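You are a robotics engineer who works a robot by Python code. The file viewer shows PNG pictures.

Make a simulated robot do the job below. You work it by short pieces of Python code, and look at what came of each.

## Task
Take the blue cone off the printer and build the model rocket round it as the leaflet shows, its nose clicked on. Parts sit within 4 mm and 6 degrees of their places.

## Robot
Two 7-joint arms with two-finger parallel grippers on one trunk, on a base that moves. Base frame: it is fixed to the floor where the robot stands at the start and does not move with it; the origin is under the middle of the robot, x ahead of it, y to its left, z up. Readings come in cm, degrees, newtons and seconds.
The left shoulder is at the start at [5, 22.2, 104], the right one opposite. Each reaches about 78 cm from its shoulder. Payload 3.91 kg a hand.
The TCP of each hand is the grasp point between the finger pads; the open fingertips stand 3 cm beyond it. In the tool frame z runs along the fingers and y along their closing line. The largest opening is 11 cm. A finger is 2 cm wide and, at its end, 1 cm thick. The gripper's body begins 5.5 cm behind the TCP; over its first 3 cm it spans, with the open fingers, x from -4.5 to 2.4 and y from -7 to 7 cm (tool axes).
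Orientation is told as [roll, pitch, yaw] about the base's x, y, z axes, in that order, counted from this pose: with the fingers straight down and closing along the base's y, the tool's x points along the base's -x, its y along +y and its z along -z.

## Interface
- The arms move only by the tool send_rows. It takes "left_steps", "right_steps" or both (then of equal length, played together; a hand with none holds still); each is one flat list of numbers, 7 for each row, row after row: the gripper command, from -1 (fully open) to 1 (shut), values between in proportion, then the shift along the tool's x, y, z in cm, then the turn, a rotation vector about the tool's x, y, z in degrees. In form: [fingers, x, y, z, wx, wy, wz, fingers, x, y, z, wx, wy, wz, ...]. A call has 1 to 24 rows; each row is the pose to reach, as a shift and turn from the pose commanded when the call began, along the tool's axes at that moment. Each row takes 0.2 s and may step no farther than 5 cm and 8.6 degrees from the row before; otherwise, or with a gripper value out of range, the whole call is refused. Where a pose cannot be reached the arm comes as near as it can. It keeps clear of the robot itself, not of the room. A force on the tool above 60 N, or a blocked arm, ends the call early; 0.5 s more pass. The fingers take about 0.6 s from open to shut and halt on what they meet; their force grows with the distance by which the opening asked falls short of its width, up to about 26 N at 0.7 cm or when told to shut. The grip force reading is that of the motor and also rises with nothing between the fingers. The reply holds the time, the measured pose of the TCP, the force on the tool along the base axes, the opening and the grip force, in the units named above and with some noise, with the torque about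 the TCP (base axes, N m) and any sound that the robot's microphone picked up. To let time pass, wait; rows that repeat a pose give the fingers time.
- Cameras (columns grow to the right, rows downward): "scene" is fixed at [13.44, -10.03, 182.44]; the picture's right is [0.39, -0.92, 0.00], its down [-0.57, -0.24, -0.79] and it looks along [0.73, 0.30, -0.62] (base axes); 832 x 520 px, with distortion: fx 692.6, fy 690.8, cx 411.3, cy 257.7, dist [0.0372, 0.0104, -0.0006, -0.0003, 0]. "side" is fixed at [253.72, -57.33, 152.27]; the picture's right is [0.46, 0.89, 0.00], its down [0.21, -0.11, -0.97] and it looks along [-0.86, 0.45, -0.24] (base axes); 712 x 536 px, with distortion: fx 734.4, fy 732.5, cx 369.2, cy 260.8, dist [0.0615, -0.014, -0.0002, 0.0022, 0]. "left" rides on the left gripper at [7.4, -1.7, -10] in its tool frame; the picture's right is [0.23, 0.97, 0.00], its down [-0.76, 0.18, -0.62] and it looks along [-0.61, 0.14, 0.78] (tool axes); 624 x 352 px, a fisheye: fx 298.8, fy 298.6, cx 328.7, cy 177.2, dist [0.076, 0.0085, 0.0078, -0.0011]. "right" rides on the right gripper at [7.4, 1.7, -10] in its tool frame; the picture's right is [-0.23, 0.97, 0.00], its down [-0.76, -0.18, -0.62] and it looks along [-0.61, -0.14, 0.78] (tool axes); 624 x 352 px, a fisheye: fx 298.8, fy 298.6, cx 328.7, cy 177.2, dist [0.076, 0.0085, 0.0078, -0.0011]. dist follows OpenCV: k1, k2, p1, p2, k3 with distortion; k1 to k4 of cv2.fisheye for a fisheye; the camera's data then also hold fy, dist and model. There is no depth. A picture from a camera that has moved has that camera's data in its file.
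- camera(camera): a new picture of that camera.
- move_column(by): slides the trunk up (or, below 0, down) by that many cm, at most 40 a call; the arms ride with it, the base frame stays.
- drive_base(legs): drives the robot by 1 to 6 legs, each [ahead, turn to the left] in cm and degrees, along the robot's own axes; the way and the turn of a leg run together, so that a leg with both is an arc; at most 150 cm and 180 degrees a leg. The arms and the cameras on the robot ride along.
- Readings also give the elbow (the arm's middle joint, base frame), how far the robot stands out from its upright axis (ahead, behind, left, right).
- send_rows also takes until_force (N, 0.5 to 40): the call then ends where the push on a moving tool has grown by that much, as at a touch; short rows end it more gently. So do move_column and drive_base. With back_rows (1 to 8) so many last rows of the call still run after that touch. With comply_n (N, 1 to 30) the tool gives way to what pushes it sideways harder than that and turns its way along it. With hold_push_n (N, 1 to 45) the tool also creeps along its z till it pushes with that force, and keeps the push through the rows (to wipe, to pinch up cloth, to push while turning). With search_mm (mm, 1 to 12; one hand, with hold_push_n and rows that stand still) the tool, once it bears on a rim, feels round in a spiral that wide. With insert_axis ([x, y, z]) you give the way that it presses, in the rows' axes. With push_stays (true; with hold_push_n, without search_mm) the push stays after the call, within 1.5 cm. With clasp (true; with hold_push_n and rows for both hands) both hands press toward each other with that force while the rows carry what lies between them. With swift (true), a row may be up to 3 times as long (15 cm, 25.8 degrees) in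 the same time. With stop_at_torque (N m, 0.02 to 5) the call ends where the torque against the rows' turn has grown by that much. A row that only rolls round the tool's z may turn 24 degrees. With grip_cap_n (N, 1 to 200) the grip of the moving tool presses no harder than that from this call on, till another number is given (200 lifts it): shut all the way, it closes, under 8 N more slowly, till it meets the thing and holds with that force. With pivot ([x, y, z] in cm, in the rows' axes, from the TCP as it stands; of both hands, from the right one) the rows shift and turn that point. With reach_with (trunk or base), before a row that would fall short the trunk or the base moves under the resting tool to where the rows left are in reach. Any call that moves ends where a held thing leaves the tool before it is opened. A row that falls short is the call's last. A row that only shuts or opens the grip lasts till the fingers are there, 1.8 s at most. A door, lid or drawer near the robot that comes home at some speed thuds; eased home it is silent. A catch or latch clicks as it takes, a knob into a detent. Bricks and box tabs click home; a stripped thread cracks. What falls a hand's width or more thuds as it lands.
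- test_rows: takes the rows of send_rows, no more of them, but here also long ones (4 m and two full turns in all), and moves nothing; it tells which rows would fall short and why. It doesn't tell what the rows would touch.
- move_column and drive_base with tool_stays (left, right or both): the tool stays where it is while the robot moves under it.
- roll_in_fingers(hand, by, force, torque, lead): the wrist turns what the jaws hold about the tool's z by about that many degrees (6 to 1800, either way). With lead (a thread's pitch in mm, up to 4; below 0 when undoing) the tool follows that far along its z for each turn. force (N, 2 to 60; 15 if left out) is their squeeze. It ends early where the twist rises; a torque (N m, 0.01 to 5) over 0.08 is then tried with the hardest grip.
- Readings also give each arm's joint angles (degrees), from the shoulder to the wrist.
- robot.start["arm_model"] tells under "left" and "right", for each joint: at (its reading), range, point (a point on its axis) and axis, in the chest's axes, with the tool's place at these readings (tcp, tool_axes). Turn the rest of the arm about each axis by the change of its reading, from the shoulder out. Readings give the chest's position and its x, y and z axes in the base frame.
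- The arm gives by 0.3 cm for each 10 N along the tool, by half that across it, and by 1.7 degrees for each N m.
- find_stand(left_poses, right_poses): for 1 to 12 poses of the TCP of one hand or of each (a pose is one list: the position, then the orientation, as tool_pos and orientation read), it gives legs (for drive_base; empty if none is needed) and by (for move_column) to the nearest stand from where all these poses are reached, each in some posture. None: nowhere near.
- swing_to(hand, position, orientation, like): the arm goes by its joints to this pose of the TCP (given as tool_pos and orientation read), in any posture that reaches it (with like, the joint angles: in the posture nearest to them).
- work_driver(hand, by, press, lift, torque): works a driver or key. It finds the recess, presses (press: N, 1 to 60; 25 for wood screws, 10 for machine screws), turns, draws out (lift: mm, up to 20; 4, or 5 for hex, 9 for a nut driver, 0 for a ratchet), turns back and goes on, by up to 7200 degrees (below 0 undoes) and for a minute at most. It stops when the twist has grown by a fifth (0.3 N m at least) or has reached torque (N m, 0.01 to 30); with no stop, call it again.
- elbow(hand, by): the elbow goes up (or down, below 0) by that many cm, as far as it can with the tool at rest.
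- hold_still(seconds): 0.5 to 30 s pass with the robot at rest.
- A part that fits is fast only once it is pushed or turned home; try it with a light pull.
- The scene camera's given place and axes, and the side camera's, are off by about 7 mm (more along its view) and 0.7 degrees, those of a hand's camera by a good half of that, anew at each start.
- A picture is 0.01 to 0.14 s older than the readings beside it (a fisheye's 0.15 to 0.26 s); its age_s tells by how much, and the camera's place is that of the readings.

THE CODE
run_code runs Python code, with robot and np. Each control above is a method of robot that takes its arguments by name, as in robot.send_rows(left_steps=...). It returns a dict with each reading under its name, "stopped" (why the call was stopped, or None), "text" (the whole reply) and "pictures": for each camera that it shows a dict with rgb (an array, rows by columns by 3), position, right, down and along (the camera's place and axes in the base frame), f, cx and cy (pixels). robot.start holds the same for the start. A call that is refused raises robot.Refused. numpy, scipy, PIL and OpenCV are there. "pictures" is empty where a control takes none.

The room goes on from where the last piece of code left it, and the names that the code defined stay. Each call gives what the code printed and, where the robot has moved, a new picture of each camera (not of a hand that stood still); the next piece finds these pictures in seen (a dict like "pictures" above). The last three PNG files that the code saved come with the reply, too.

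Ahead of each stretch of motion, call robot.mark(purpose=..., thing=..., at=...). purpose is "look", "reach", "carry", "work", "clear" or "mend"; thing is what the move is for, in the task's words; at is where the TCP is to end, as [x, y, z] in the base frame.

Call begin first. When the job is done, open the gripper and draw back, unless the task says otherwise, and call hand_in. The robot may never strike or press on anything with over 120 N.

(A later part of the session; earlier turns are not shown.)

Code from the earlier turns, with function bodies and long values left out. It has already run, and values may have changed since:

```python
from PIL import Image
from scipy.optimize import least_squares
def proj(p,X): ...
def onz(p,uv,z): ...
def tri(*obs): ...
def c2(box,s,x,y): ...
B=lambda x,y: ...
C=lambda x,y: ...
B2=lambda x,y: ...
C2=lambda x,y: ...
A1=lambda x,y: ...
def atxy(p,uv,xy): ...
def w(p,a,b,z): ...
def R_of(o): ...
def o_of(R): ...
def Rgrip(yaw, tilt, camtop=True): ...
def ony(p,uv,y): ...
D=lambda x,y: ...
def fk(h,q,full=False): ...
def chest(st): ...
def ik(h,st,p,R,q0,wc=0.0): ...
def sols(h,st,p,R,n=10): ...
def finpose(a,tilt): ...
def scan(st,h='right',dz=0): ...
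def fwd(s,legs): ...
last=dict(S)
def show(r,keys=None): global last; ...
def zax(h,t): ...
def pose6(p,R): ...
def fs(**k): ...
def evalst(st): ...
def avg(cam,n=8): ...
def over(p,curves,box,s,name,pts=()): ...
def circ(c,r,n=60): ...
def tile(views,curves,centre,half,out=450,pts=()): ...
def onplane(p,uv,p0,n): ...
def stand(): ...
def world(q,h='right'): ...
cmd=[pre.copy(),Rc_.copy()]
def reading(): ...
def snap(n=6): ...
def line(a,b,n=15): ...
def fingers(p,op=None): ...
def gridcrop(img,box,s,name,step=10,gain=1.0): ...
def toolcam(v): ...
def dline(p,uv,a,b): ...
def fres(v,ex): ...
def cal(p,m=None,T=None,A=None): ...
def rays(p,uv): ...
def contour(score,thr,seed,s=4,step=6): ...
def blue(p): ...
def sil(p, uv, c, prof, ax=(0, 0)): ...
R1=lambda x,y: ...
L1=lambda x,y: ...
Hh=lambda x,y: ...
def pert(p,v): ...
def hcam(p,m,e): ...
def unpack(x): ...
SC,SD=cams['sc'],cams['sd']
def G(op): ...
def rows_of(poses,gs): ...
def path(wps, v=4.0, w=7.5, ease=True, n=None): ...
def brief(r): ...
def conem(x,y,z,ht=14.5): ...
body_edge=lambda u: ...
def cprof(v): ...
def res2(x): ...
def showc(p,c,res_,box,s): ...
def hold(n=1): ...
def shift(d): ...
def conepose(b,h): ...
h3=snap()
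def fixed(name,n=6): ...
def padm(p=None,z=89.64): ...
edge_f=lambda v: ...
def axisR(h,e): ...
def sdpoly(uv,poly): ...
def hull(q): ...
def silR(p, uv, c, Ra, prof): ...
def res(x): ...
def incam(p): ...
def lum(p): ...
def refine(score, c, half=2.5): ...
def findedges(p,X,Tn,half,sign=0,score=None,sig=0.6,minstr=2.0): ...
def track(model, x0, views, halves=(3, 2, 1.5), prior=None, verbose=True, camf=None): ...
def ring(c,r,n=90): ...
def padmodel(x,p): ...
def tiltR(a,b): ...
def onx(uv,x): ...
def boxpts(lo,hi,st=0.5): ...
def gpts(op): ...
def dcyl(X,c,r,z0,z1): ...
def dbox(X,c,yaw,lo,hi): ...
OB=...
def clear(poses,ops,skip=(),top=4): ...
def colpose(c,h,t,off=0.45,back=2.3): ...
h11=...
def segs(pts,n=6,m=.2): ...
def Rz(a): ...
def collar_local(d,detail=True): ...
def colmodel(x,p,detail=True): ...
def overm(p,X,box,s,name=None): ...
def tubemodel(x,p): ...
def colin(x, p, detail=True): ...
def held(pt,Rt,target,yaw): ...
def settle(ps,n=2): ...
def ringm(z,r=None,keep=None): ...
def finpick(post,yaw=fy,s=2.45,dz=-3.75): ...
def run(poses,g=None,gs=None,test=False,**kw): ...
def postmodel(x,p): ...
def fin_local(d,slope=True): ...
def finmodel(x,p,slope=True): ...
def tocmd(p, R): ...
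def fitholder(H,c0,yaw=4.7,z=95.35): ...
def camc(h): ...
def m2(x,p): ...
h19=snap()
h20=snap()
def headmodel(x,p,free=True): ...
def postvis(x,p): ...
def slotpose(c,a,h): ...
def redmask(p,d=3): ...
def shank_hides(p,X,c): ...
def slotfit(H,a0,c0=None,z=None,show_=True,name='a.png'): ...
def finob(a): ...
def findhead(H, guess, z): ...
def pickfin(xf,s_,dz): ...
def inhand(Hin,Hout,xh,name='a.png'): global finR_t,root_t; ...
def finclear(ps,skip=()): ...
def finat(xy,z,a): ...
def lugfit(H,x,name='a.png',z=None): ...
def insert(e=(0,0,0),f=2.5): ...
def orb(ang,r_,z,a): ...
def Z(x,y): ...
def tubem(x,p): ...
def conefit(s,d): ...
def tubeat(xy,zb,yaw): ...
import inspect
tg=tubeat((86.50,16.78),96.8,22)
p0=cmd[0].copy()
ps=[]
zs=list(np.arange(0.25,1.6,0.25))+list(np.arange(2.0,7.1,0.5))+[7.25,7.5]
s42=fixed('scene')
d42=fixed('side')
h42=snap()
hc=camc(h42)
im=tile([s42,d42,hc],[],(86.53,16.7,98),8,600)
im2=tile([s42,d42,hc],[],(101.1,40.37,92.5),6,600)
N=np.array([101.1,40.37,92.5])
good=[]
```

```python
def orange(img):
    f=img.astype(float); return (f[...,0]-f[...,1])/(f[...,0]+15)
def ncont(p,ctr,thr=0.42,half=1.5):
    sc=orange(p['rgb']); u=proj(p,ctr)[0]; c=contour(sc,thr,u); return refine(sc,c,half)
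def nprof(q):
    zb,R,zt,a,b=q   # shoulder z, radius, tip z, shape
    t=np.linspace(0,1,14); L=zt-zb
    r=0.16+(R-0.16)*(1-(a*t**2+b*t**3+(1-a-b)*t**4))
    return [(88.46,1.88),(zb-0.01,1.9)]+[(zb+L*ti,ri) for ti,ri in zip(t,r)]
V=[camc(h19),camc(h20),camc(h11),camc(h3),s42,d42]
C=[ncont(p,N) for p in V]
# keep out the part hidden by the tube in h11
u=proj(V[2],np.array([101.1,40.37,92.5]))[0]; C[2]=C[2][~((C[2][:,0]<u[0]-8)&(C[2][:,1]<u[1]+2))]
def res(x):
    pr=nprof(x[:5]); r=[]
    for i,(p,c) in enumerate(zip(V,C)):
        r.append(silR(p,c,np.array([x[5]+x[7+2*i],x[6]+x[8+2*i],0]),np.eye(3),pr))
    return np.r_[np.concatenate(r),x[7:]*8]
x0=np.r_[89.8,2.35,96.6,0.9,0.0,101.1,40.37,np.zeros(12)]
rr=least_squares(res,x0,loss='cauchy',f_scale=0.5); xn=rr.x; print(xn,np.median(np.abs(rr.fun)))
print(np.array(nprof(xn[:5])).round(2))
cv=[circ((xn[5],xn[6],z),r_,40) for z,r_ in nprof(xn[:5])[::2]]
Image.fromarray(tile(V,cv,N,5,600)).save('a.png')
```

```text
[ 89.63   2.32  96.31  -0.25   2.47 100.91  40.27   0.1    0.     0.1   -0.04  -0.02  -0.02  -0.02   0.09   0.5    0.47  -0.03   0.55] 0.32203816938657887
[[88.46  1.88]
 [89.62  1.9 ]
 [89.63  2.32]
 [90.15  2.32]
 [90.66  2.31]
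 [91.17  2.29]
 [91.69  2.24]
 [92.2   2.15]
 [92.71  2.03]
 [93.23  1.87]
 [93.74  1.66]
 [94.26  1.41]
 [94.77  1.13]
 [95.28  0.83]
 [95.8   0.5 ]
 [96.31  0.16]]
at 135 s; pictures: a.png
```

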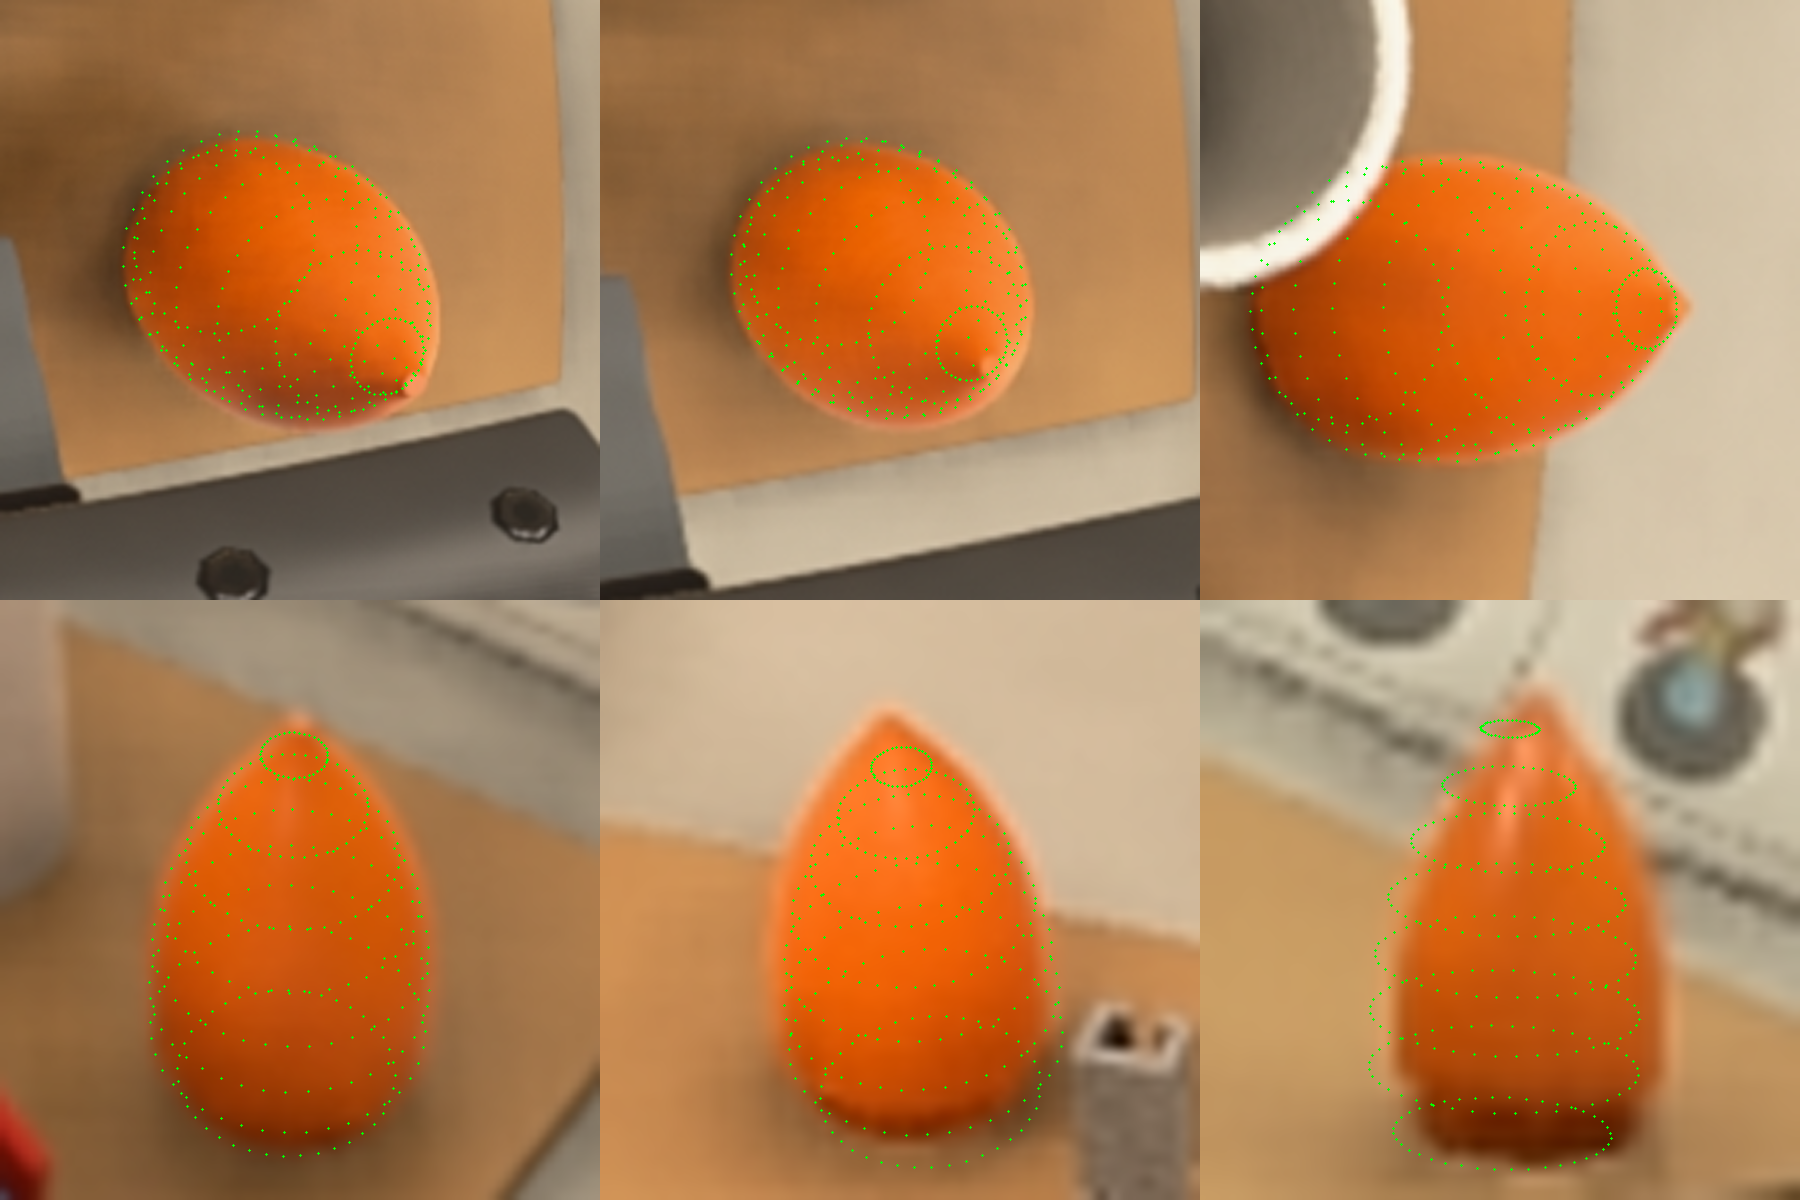

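```python
pr=nprof(xn[:5])
def nosefit(ps,x0=(101.1,40.37),z=0,ctr=None):
    ctr=N if ctr is None else ctr
    Cs=[ncont(p,ctr) for p in ps]
    r=least_squares(lambda x:np.concatenate([silR(p,c,np.array([x[0],x[1],z]),np.eye(3),pr) for p,c in zip(ps,Cs)]),x0,loss='cauchy',f_scale=0.5)
    return r.x.round(2),np.median(np.abs(r.fun)).round(2)
for k in ('3','4','9','10','11','15','16','17','20','24','30','31','37','38','41','42'):
    out=[]
    for c in 'sd':
        p=globals().get(c+k)
        if p is None: continue
        q=dict(SC if c=='s' else SD,rgb=p['rgb'])
        try: out.append((c,nosefit([q])))
        except Exception as e: out.append((c,'--'))
    print(k,out)
ks=['s3','s17','s24','s37','s41','s42']; kd=['d3','d17','d24','d37','d41','d42']
Image.fromarray(np.vstack([np.hstack([tile([dict(SC,rgb=globals()[k]['rgb'])],[],N,7,300) for k in ks]),np.hstack([tile([dict(SD,rgb=globals()[k]['rgb'])],[],N,7,300) for k in kd])])).save('a.png')
```

```text
3 [('s', (array([101.41,  40.73]), np.float64(0.14))), ('d', (array([100.71,  40.9 ]), np.float64(0.16)))]
4 [('s', (array([101.41,  40.74]), np.float64(0.12))), ('d', (array([100.74,  40.88]), np.float64(0.2)))]
9 [('s', (array([101.41,  40.73]), np.float64(0.15))), ('d', (array([100.7 ,  40.91]), np.float64(0.18)))]
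10 [('s', (array([101.42,  40.73]), np.float64(0.14))), ('d', (array([100.67,  40.92]), np.float64(0.19)))]
11 [('s', '--'), ('d', (array([100.69,  40.92]), np.float64(0.12)))]
15 [('s', (array([101.4 ,  40.73]), np.float64(0.15)))]
16 [('s', (array([101.4 ,  40.73]), np.float64(0.16))), ('d', (array([100.72,  40.9 ]), np.float64(0.17)))]
17 [('s', (array([101.39,  40.73]), np.float64(0.16))), ('d', (array([100.77,  40.86]), np.float64(0.16)))]
20 [('s', (array([101.36,  40.73]), np.float64(0.17))), ('d', (array([100.69,  40.91]), np.float64(0.12)))]
24 [('s', '--'), ('d', (array([100.65,  40.92]), np.float64(0.12)))]
30 [('s', '--'), ('d', (array([100.64,  40.91]), np.float64(0.12)))]
31 [('s', '--'), ('d', (array([100.63,  40.94]), np.float64(0.11)))]
37 [('s', (array([101.41,  40.74]), np.float64(0.13))), ('d', (array([100.75,  40.91]), np.float64(0.16)))]
38 [('s', '--'), ('d', (array([100.75,  40.91]), np.float64(0.16)))]
41 [('s', (array([101.42,  40.75]), np.float64(0.11))), ('d', (array([100.74,  40.91]), np.float64(0.13)))]
42 [('s', (array([101.41,  40.75]), np.float64(0.13))), ('d', (array([100.74,  40.91]), np.float64(0.14)))]
at 135 s; pictures: a.png
```

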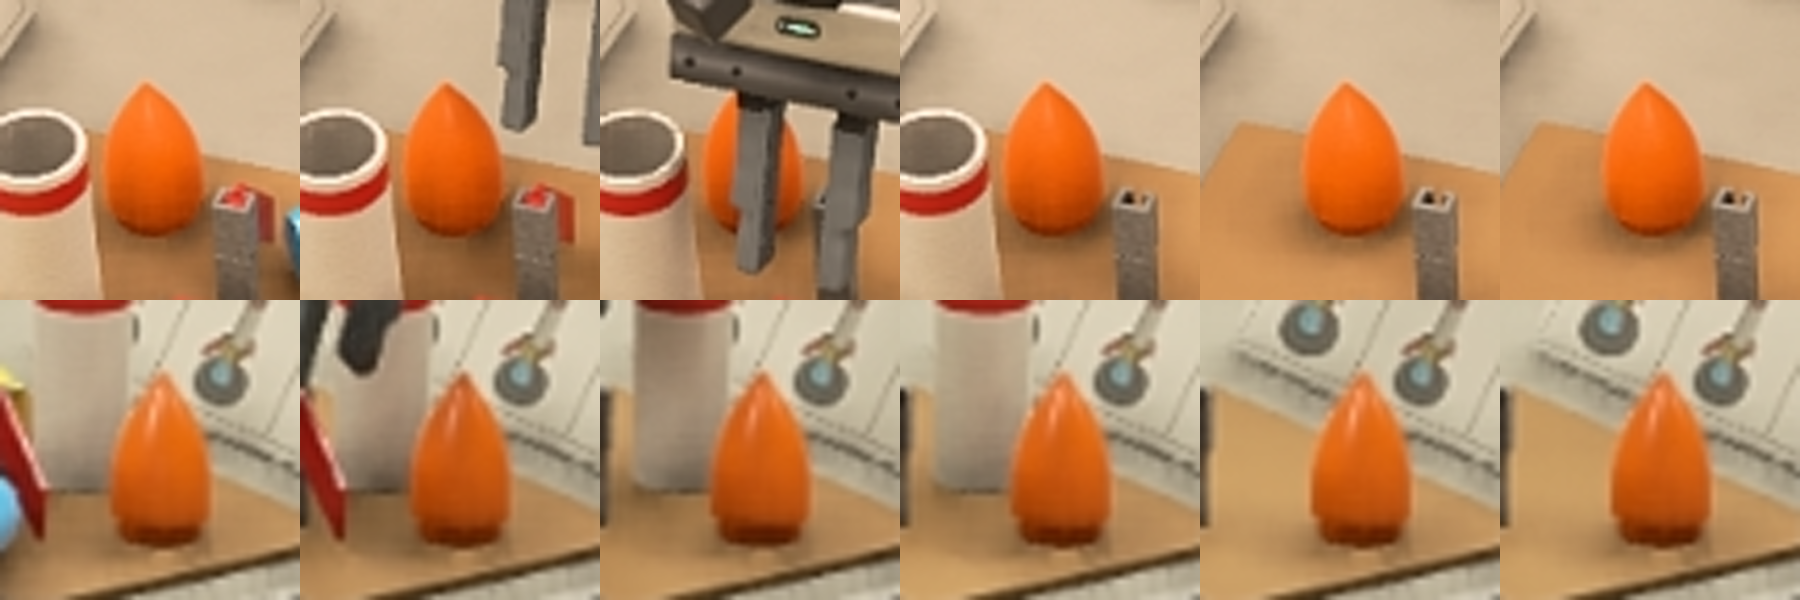

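```python
print(Rgrip(0,70).round(2))
def cylob(c,r,z0,z1):
    def f(X):
        dr=np.hypot(X[:,0]-c[0],X[:,1]-c[1])-r; dz=np.maximum(z0-X[:,2],X[:,2]-z1)
        return np.where((dr>0)&(dz>0),np.hypot(dr,dz),np.maximum(dr,dz))
    return f
OB['tube']=cylob((86.5,16.75),2.33,96.9,108.2)
def nosegrasp(xy,hd,t,zend=89.9,back=0.2):
    # the middle of the finger's end lies `back` beyond the nose's axis... end of the finger at the axis is at zend
    R=Rgrip(hd,t); f=np.array([np.cos(np.radians(hd)),np.sin(np.radians(hd)),0])
    tip=np.r_[xy,zend]+back*R[:,0]
    return tip-3*R[:,2],R
for hd,t in ((110,70),(125,70),(140,70),(125,60),(140,60),(150,60),(110,80)):
    g_=nosegrasp((101.0,40.3),hd,t)
    print(hd,t,g_[0].round(2),clear([g_],7.5,skip=('nose',)))
    ps=path([(cmd[0]-7*cmd[1][:,2],cmd[1]),(g_[0]+[0,0,9],g_[1]),g_],v=3,w=6)
    run(ps,test=True)
```

```text
[[ 0.34  0.    0.94]
 [ 0.   -1.    0.  ]
 [ 0.94  0.   -0.34]]
110 70 [101.94  37.72  91.11] [(0.19, ('fL', 'p3'), 0), (0.31, ('block', 'table'), 0), (0.69, ('fL', 'table'), 0), (0.69, ('fR', 'table'), 0)]
18 every row is in reach
125 70 [102.58  38.05  91.11] [(0.31, ('block', 'table'), 0), (0.69, ('fL', 'table'), 0), (0.69, ('fR', 'table'), 0), (1.02, ('fL', 'p3'), 0)]
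17 every row is in reach
140 70 [103.11  38.53  91.11] [(0.31, ('block', 'table'), 0), (0.69, ('fL', 'table'), 0), (0.69, ('fR', 'table'), 0), (1.92, ('fL', 'p3'), 0)]
17 every row is in reach
125 60 [102.43  38.25  91.57] [(0.75, ('fL', 'table'), 0), (0.75, ('fR', 'table'), 0), (1.02, ('fL', 'p3'), 0), (1.97, ('block', 'table'), 0)]
17 every row is in reach
140 60 [102.91  38.69  91.57] [(0.75, ('fL', 'table'), 0), (0.75, ('fR', 'table'), 0), (1.77, ('fL', 'p3'), 0), (1.97, ('block', 'table'), 0)]
17 every row is in reach
150 60 [103.16  39.05  91.57] [(0.75, ('fL', 'table'), 0), (0.75, ('fR', 'table'), 0), (1.94, ('fL', 'p3'), 0), (1.97, ('block', 'table'), 0)]
17 every row is in reach
110 80 [102.    37.56  90.62] [(-1.32, ('block', 'table'), 0), (-0.17, ('wrist', 'table'), 0), (0.19, ('fL', 'p3'), 0), (0.65, ('fL', 'table'), 0)]
19 every row is in reach
at 135 s; pictures: scene, side
```

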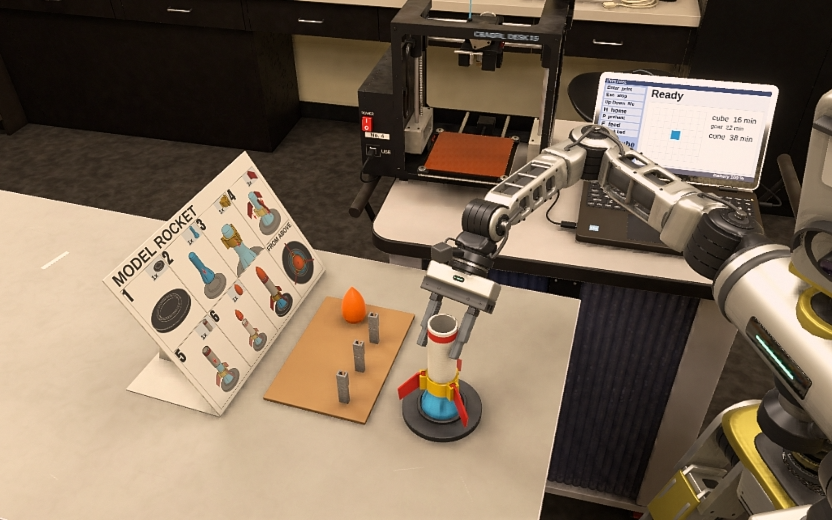

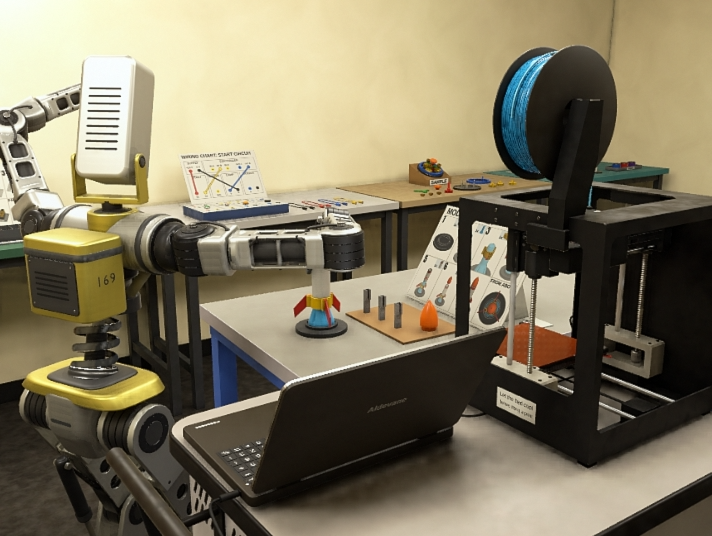

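```python
q0=np.array(last['right_joint angles']); st=stand(); print(st)
for hd,t in ((150,0),(130,10),(150,10),(170,10),(130,20),(150,20),(170,20),(150,30)):
    g_=nosegrasp((101.0,40.3),hd,t)
    ps=path([(cmd[0]-7*cmd[1][:,2],cmd[1]),(g_[0]+[0,0,9],g_[1]),g_],v=3,w=6)
    q,e,m,el=ik('right',st,*g_,q0)
    pl=nosegrasp((86.5,16.75),hd,t,zend=108.4); q2,e2,m2,el2=ik('right',st,*pl,q0)
    print(hd,t,g_[0].round(2),clear([g_],7.5,skip=('nose',),top=3),q.round(),round(e,2),round(m),'|',q2.round(),round(e2,2),round(m2))
    run(ps,test=True)
```

```text
(92.98, -36.38, 124.1, 118.08)
150 0 [100.83  40.4   92.9 ] [(1.44, ('fL', 'p3'), 0), (1.44, ('fL', 'table'), 0), (1.44, ('fR', 'table'), 0)] [ 84.  30. -99.   8. -79.  81. -49.] 1.94 6 | [ 119.   45. -109.   89.  -70.   93.   15.] 0.0 22
17 right hand would fall short: row 13, 14, 15, 16, 17 (row 13: the arm is stretched; short by 1.9 cm and 5.0 degrees; no clear posture reaches the last pose from here; it does with the base 10.0 cm ahead and 0.0 to the left; it does with the tool turned by [29.0, 8.0, 0.0] degrees about the base axes; with reach_with the robot looks for a place from which the rows are in reach)
130 10 [101.21  40.05  92.89] [(1.2, ('fL', 'p3'), 0), (1.3, ('fL', 'table'), 0), (1.3, ('fR', 'table'), 0)] [  86.   42. -104.   27.  -73.   71.  -22.] 0.01 25 | [ 121.   51. -109.   99.  -77.   85.   40.] 0.0 30
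18 every row is in reach
150 10 [101.28  40.14  92.89] [(1.3, ('fL', 'table'), 0), (1.3, ('fR', 'table'), 0), (1.44, ('fL', 'p3'), 0)] [ 83.  34. -98.  10. -71.  76. -52.] 0.09 8 | [ 119.   52. -107.   98.  -75.   85.   18.] 0.0 30
17 every row is in reach
170 10 [101.32  40.24  92.89] [(1.3, ('fL', 'table'), 0), (1.3, ('fR', 'table'), 0), (2.08, ('fL', 'p3'), 0)] [ 83.  34. -97.   8. -70.  79. -74.] 1.05 6 | [ 117.   53. -105.   96.  -72.   86.   -4.] 0.0 29
17 right hand would fall short: row 13, 14, 15, 16, 17 (row 13: joint 4 at its end (1 is at the shoulder); short by 1.1 cm and 2.0 degrees; no clear posture reaches the last pose from here; it does with the base 10.0 cm ahead and 0.0 to the left; it does with the tool turned by [24.0, 17.0, -4.0] degrees about the base axes; with reach_with the robot looks for a place from which the rows are in reach)
130 20 [101.54  39.66  92.79] [(1.17, ('fL', 'table'), 0), (1.17, ('fR', 'table'), 0), (1.2, ('fL', 'p3'), 0)] [  89.   54. -106.   49.  -74.   57.  -15.] 0.0 41 | [ 120.   57. -105.  109.  -86.   80.   46.] 0.0 35
17 every row is in reach
150 20 [101.73  39.88  92.79] [(1.17, ('fL', 'table'), 0), (1.17, ('fR', 'table'), 0), (1.46, ('fL', 'p3'), 0)] [ 84.  50. -99.  36. -67.  64. -45.] 0.0 34 | [ 118.   60. -104.  107.  -81.   78.   21.] 0.0 37
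17 every row is in reach
170 20 [101.83  40.15  92.79] [(1.17, ('fL', 'table'), 0), (1.17, ('fR', 'table'), 0), (2.12, ('fL', 'p3'), 0)] [ 82.  37. -94.   8. -63.  77. -79.] 0.49 6 | [ 116.   60. -102.  102.  -74.   78.   -4.] 0.0 37
17 right hand would fall short: row 16, 17 (row 16: the arm is stretched; short by 2.8 cm and 0.0 degrees; no clear posture reaches the last pose from here; it does with the base 10.0 cm ahead and 0.0 to the left; it does with the tool turned by [23.0, 18.0, -7.0] degrees about the base axes; with reach_with the robot looks for a place from which the rows are in reach)
150 30 [102.15  39.64  92.6 ] [(1.04, ('fL', 'table'), 0), (1.04, ('fR', 'table'), 0), (1.64, ('fL', 'p3'), 0)] [ 82.  58. -96.  46. -61.  55. -48.] 0.0 44 | [ 115.   67. -100.  115.  -87.   70.   23.] 0.0 29
17 every row is in reach
at 135 s; pictures: scene, side
```

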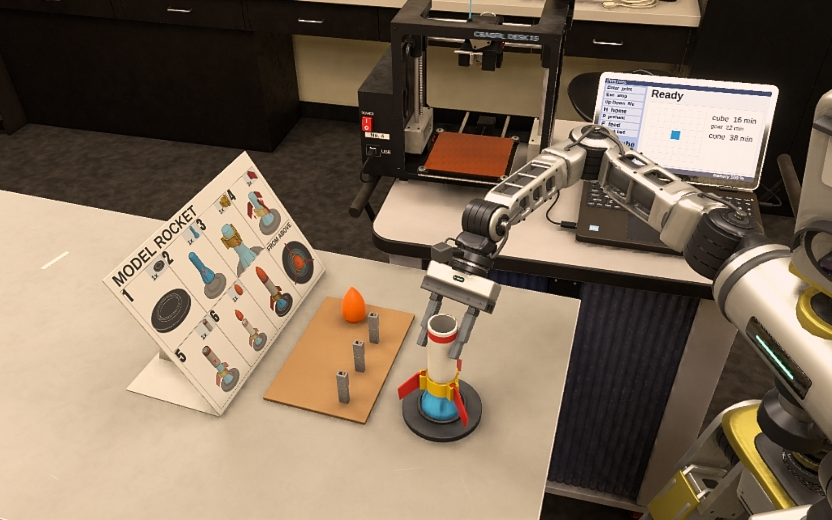

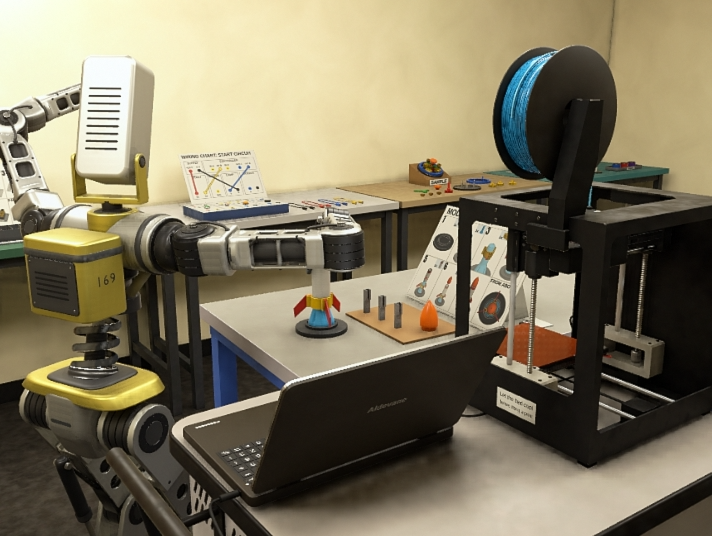

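```python
HD,TI=143,20
gN=nosegrasp((101.05,40.35),HD,TI)
hov=(gN[0]+[0,0,6.5],gN[1])
w1=(cmd[0]-7*cmd[1][:,2],cmd[1].copy())
w2=(np.array([98.5,26.,110.5]),Rgrip(160,33))
w3=(np.array([101.4,38.3,104.5]),Rgrip(146,22))
ps=path([w1,w2,w3,hov],v=3.2,w=6)
print(len(ps),clear(ps,7.0,top=5))
for p in ps: print(p[0].round(1),end=' ')
t=run(settle(ps),test=True)
ok=clear(ps,7.0)[0][0]>0.8 and 'every row is in reach' in t['text']
if ok:
    robot.mark(purpose="clear",thing="white tube",at=[float(x) for x in w1[0]])
    r=run(hold(1),g=G(7.0))
    robot.mark(purpose="reach",thing="orange nose",at=[float(x) for x in gN[0]])
    r=run(settle(ps))
    h43=snap(); H43=camc(h43); s43=fixed('scene'); d43=fixed('side')
    print(nosefit([H43]))
```

```text
14 [(0.97, ('fR', 'tube'), 1), (1.33, ('fL', 'tube'), 0), (1.52, ('fR', 'cone'), 0), (1.83, ('fL', 'cone'), 0), (2.15, ('fR', 'nose'), 13)]
[ 87.7  16.4 106.9] [ 89.6  16.1 109.4] [ 92.2  16.1 110.7] [ 94.5  18.  110.7] [ 96.1  20.6 110.6] [ 97.5  23.4 110.6] [ 98.6  26.3 110.5] [ 99.5  29.2 110. ] [100.1  32.  109. ] [100.7  34.7 107.6] [101.2  37.2 105.8] [101.5  38.9 103.3] [101.7  39.7 100.4] [101.7  39.8  99.3] 16 every row is in reach
t: 136.0
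right_tool_pos: [86.84, 16.67, 105.74]
right_orientation: [0.4, 45.1, -7.5]
right_wrist_force: [0.1, -0.3, -0.2]
right_mean force: [-0.05, 0.05, 0.03]
right_torque: [0.02, -0.02, 0.01]
right_opening: 7.0
right_grip_force: 0.0
right_joint angles: [101.5, 74.8, -100.7, 112.9, -76.7, 45.2, -15.1]
right_elbow: [127.13, 3.64, 119.51]
right joints allow a turn about the tool's z of: [190.0, -150.0]
chest position: [92.98, -36.37, 118.08]
err [ 0.05 -0.05  0.  ] [0.29 0.06 0.22]
t: 139.3
right_tool_pos: [101.72, 39.93, 99.32]
right_orientation: [0.1, 20.1, -36.6]
right_wrist_force: [-0.3, -0.1, 0.3]
right_mean force: [0.06, 0.28, -0.04]
right_torque: [-0.03, -0.04, -0.01]
right_opening: 7.0
right_grip_force: 0.0
right_joint angles: [91.7, 53.4, -97.0, 43.8, -74.9, 69.4, -31.5]
right_elbow: [116.85, 9.0, 118.27]
right joints allow a turn about the tool's z of: [200.0, -140.0]
chest position: [93.03, -36.34, 118.15]
err [0.   0.08 0.03] [0.14 0.02 0.37]
(array([101.  ,  40.38]), np.float64(0.53))
at 139 s; pictures: scene, right, side
```

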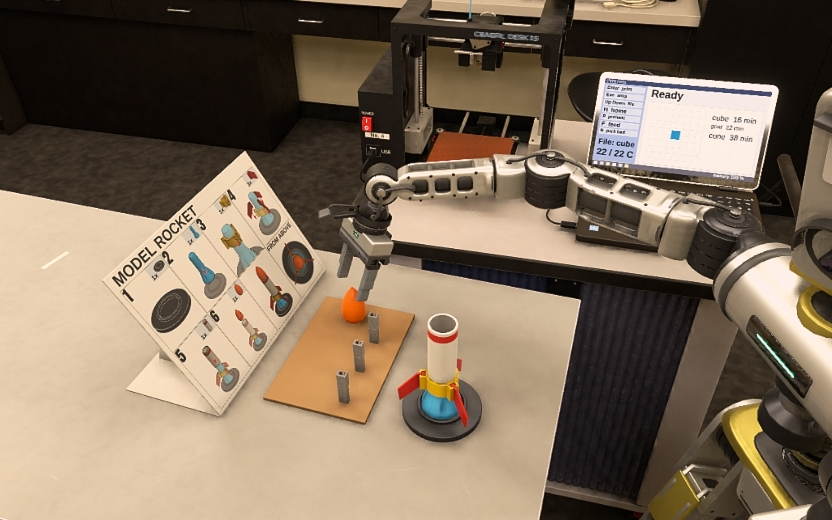

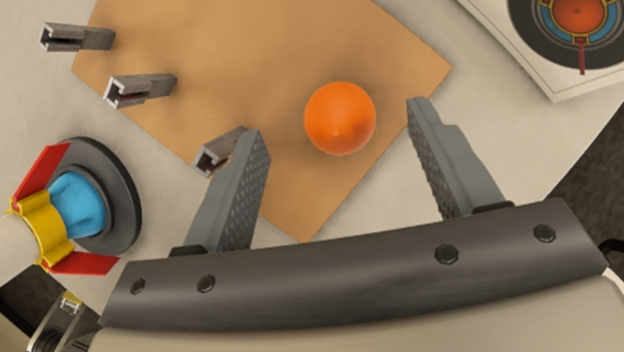

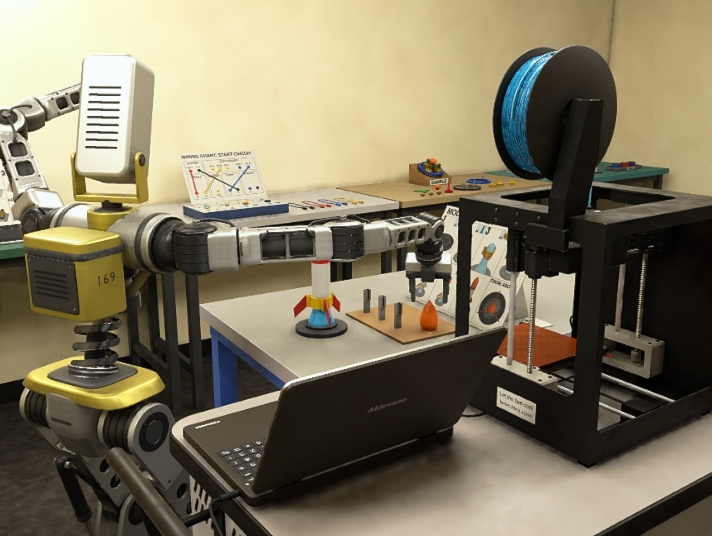

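```python
xy,_=nosefit([H43]); cv=[circ((xy[0],xy[1],z),r_,40) for z,r_ in pr[2::3]]
g_=nosegrasp(xy,HD,TI)
fe=[np.array([[x,s_*3.5,3] for x in np.linspace(-1,1,9)])@cmd[1].T+cmd[0] for s_ in (1,-1)]
a=tile([H43,s43,d43],fe,(101,40.4,94),7,600)
tv=[circ((86.53,16.79,108.1),2.32),circ((86.53,16.79,108.1),1.97)]
b=tile([H43,s43,d43],tv,(86.53,16.79,101),10,600)
Image.fromarray(np.vstack([a,b])).save('a.png')
Image.fromarray(tile([H43],cv,(101,40.4,92),4,800)).save('b.png')
xt43=track(tubem,[86.53,16.79,108.1,2.32,1.97],[s43],prior=lambda x:np.r_[(x[2]-108.1)*100,(x[3]-2.32)*30,(x[4]-1.97)*30])
```

```text
[ 86.69  16.87 108.1    1.99   1.98] med 0.1 n [141]
at 139 s; pictures: a.png, b.png
```

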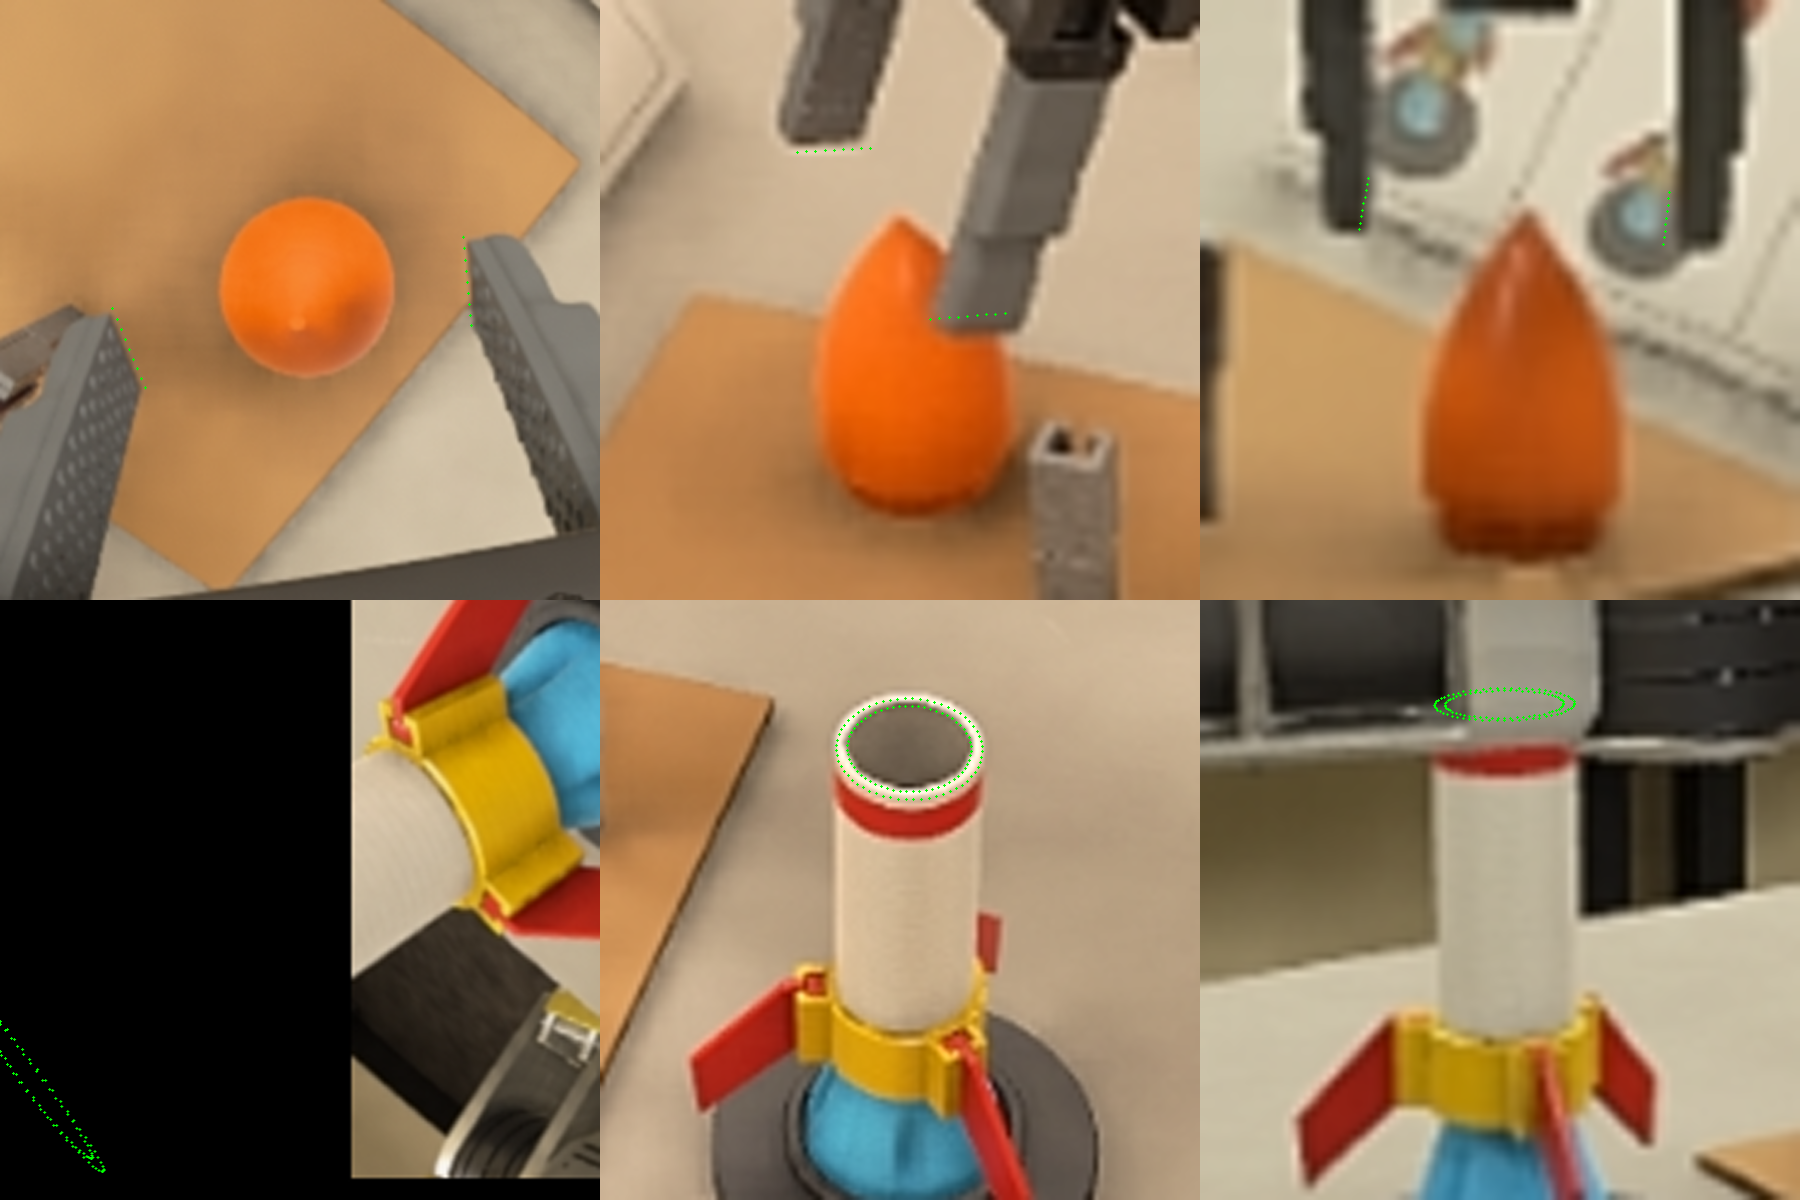

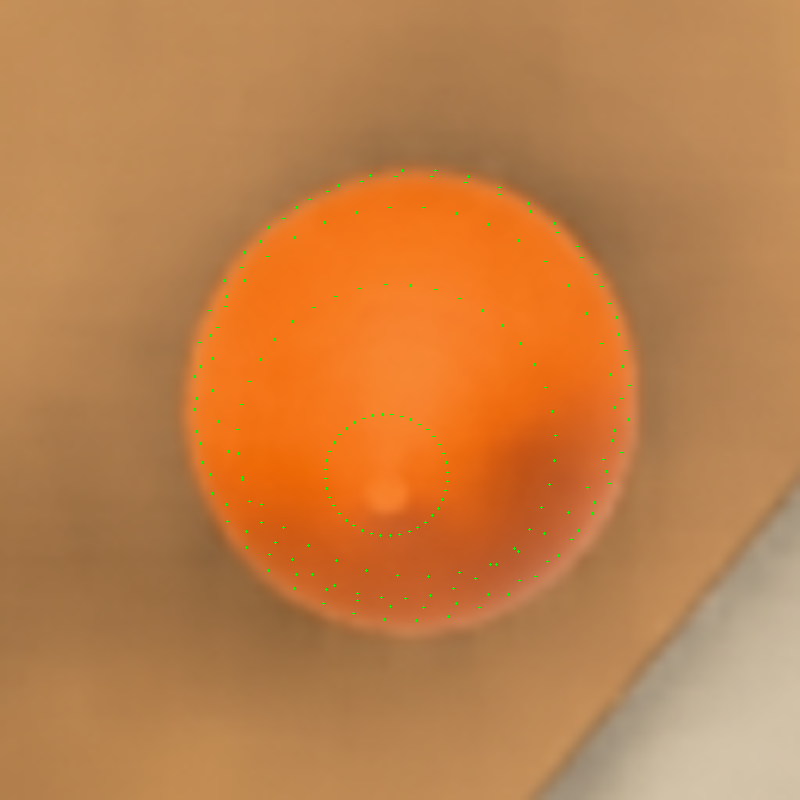

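```python
nxy=np.array([101.03,40.35])
gN=nosegrasp(nxy,HD,TI,zend=89.85,back=0.1)
ps=path([gN],v=1.8); print(gN[0],clear(ps,7.0,top=4))
robot.mark(purpose="reach",thing="orange nose",at=[float(x) for x in gN[0]])
r=run(settle(ps,1),gs=[G(7.0)]*(len(ps)-2)+[G(6.0)]*3)
h44=snap(); H44=camc(h44); s44=fixed('scene'); d44=fixed('side')
fe=[np.array([[x,s_*3.0,3] for x in np.linspace(-1,1,9)])@cmd[1].T+cmd[0] for s_ in (1,-1)]
Image.fromarray(np.vstack([tile([H44,s44,d44],[],(101.1,40.6,92),5.5,600),tile([H44,s44,d44],fe+[circ((nxy[0],nxy[1],89.63),2.32)],(101.1,40.6,92),5.5,600)])).save('a.png')
print(nosefit([H44]))
```

```text
[101.77  39.79  92.7 ] [(1.04, ('fR', 'nose'), 3), (1.08, ('fL', 'table'), 4), (1.08, ('fR', 'table'), 4), (1.15, ('fL', 'nose'), 2)]
t: 140.7
right_tool_pos: [101.76, 40.05, 92.86]
right_orientation: [0.1, 20.1, -36.6]
right_wrist_force: [-0.2, -0.4, 1.1]
right_torque: [0.01, -0.02, 0.02]
right_opening: 6.05
right_grip_force: 0.0
right_joint angles: [83.3, 51.4, -95.8, 40.2, -72.7, 62.7, -34.8]
right_elbow: [115.54, 9.08, 115.28]
right joints allow a turn about the tool's z of: [210.0, -140.0]
chest position: [93.03, -36.35, 118.15]
err [-0.01  0.26  0.16] [0.14 0.02 0.37]
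(array([101.15,  40.35]), np.float64(0.44))
at 141 s; pictures: scene, right, side, a.png
```

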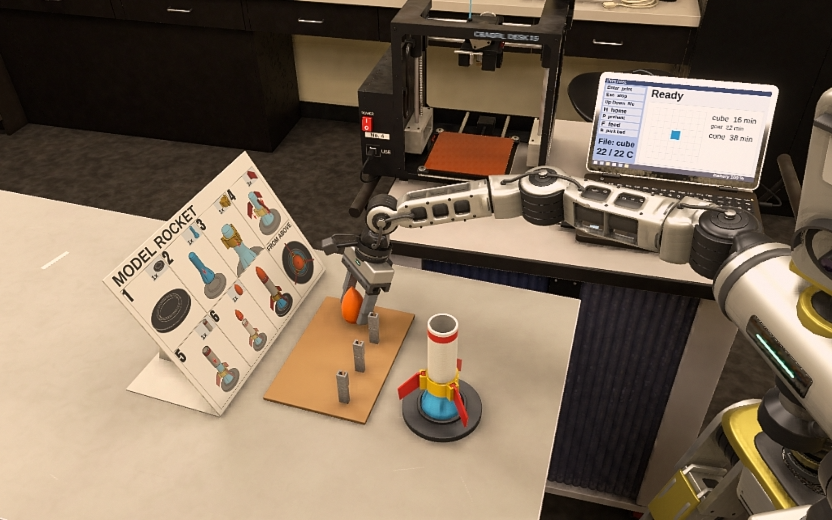

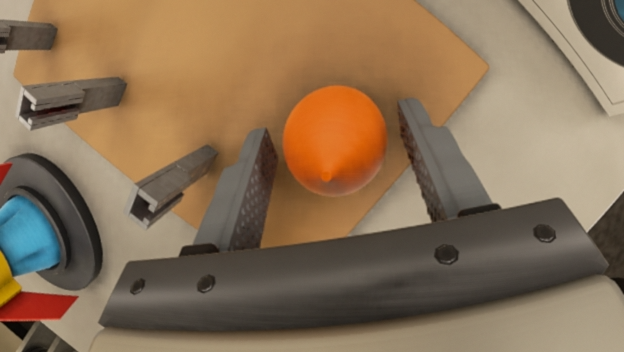

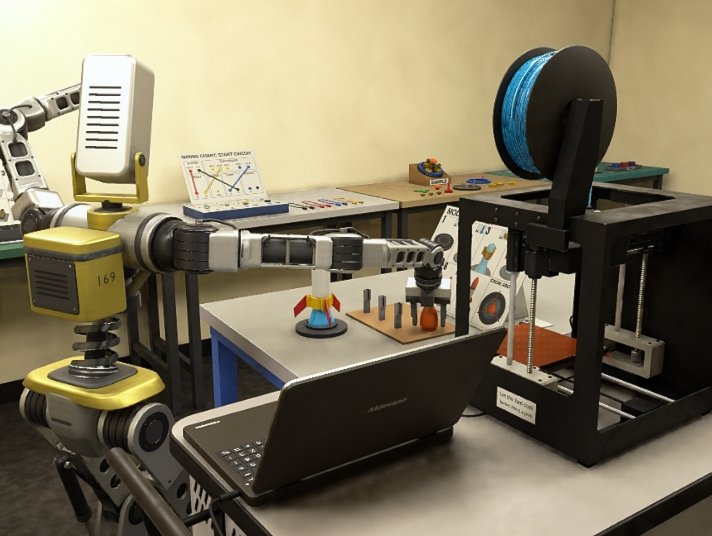

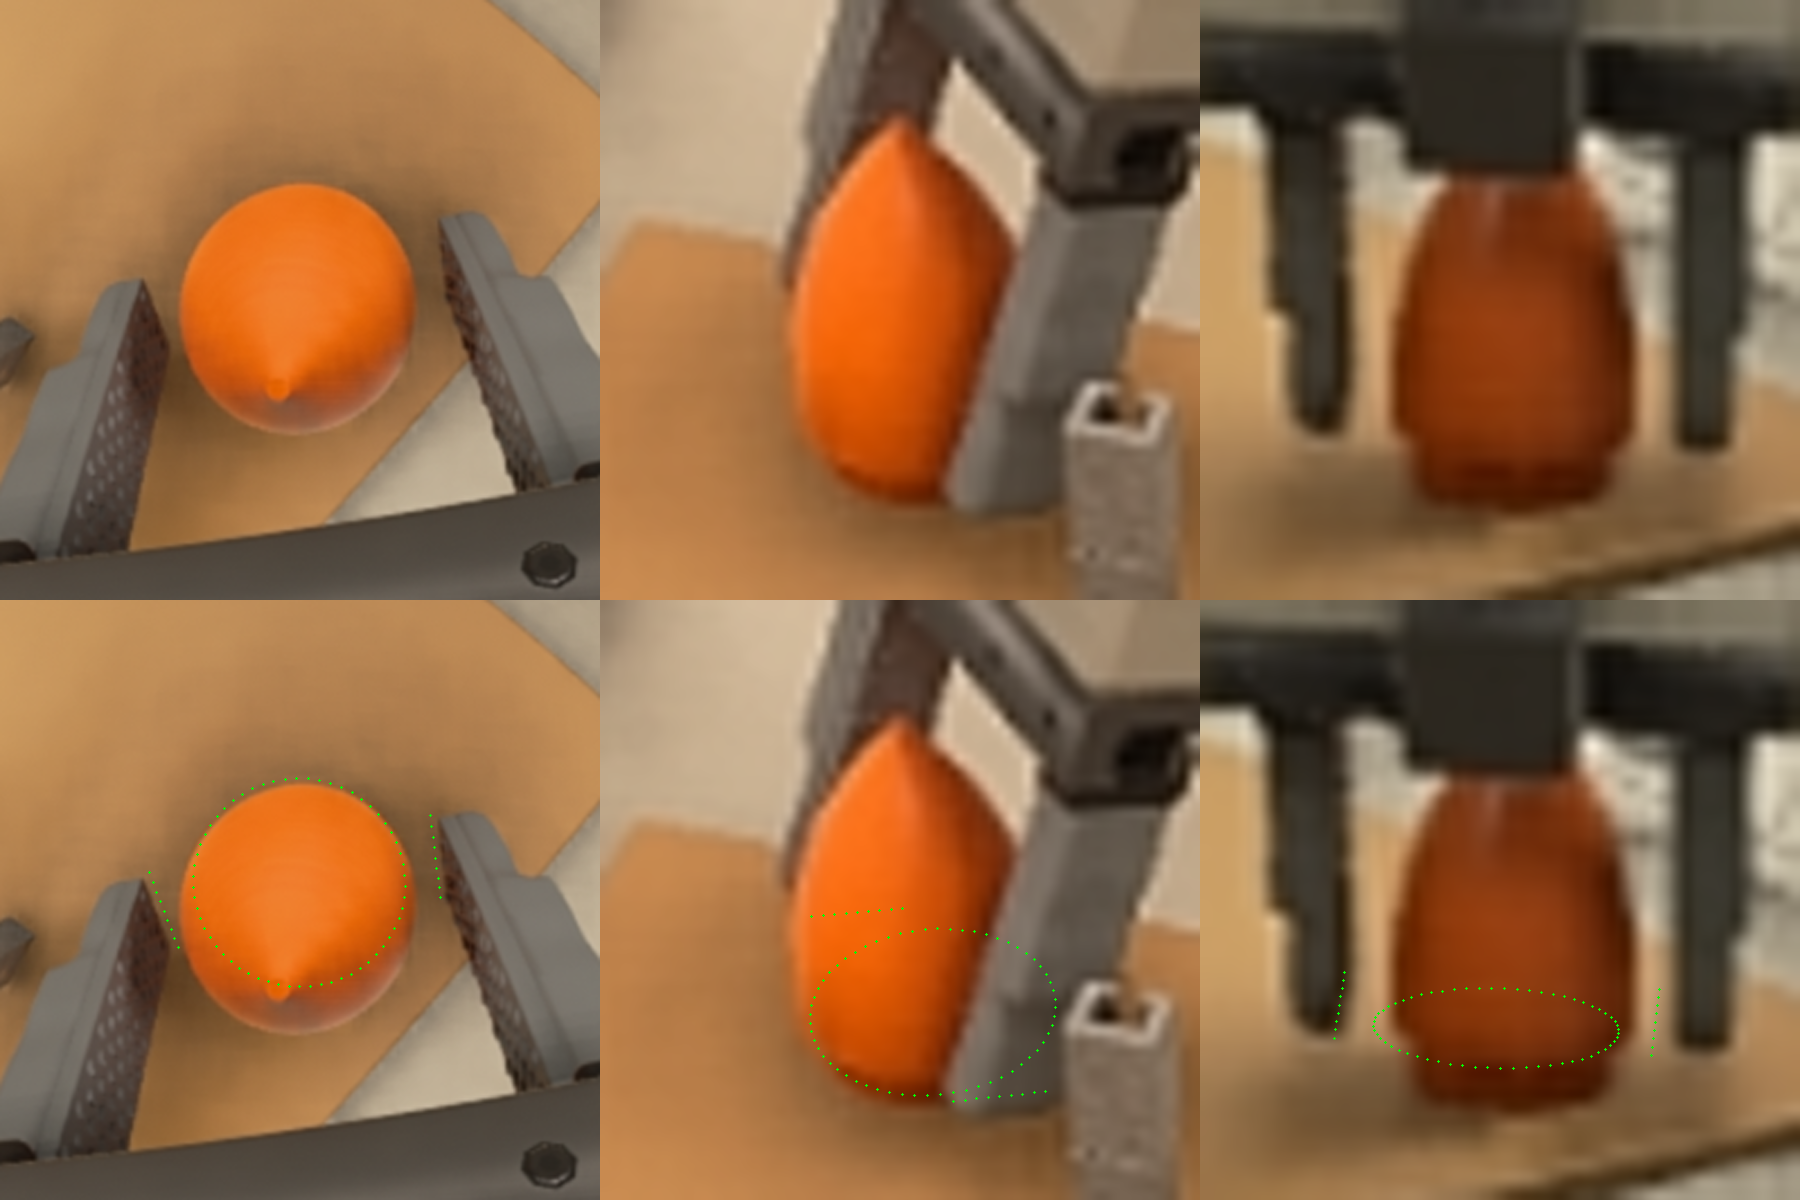

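```python
p=shift([0.03,0,-0.15])
robot.mark(purpose="reach",thing="orange nose",at=[float(x) for x in p[0]])
r=run([p]*5,gs=[G(5.2),1,1,1,1])
h45=snap(); H45=camc(h45); s45=fixed('scene'); d45=fixed('side')
Image.fromarray(np.vstack([tile([H44,s44,d44],[],(101.1,40.6,92),5.5,600),tile([H45,s45,d45],[],(101.1,40.6,92),5.5,600)])).save('a.png')
print(nosefit([H45]),nosefit([d45]),nosefit([d44]))
```

```text
t: 141.9
right_tool_pos: [101.77, 39.91, 92.71]
right_orientation: [0.5, 20.1, -36.5]
right_wrist_force: [0.6, 0.0, 2.7]
right_mean force: [-0.05, 0.31, 2.22]
right_torque: [0.0, 0.08, -0.02]
right_opening: 4.53
right_grip_force: 26.1
right_joint angles: [83.3, 51.7, -96.0, 41.2, -73.2, 62.2, -34.2]
right_elbow: [116.01, 9.05, 115.57]
right joints allow a turn about the tool's z of: [210.0, -140.0]
chest position: [93.03, -36.38, 118.15]
err [-0.03  0.12  0.16] [ 0.44 -0.2   0.33]
(array([101.1 ,  40.28]), np.float64(1.98)) (array([100.68,  40.77]), np.float64(0.24)) (array([100.84,  40.84]), np.float64(0.14))
at 142 s; pictures: scene, right, side, a.png
```

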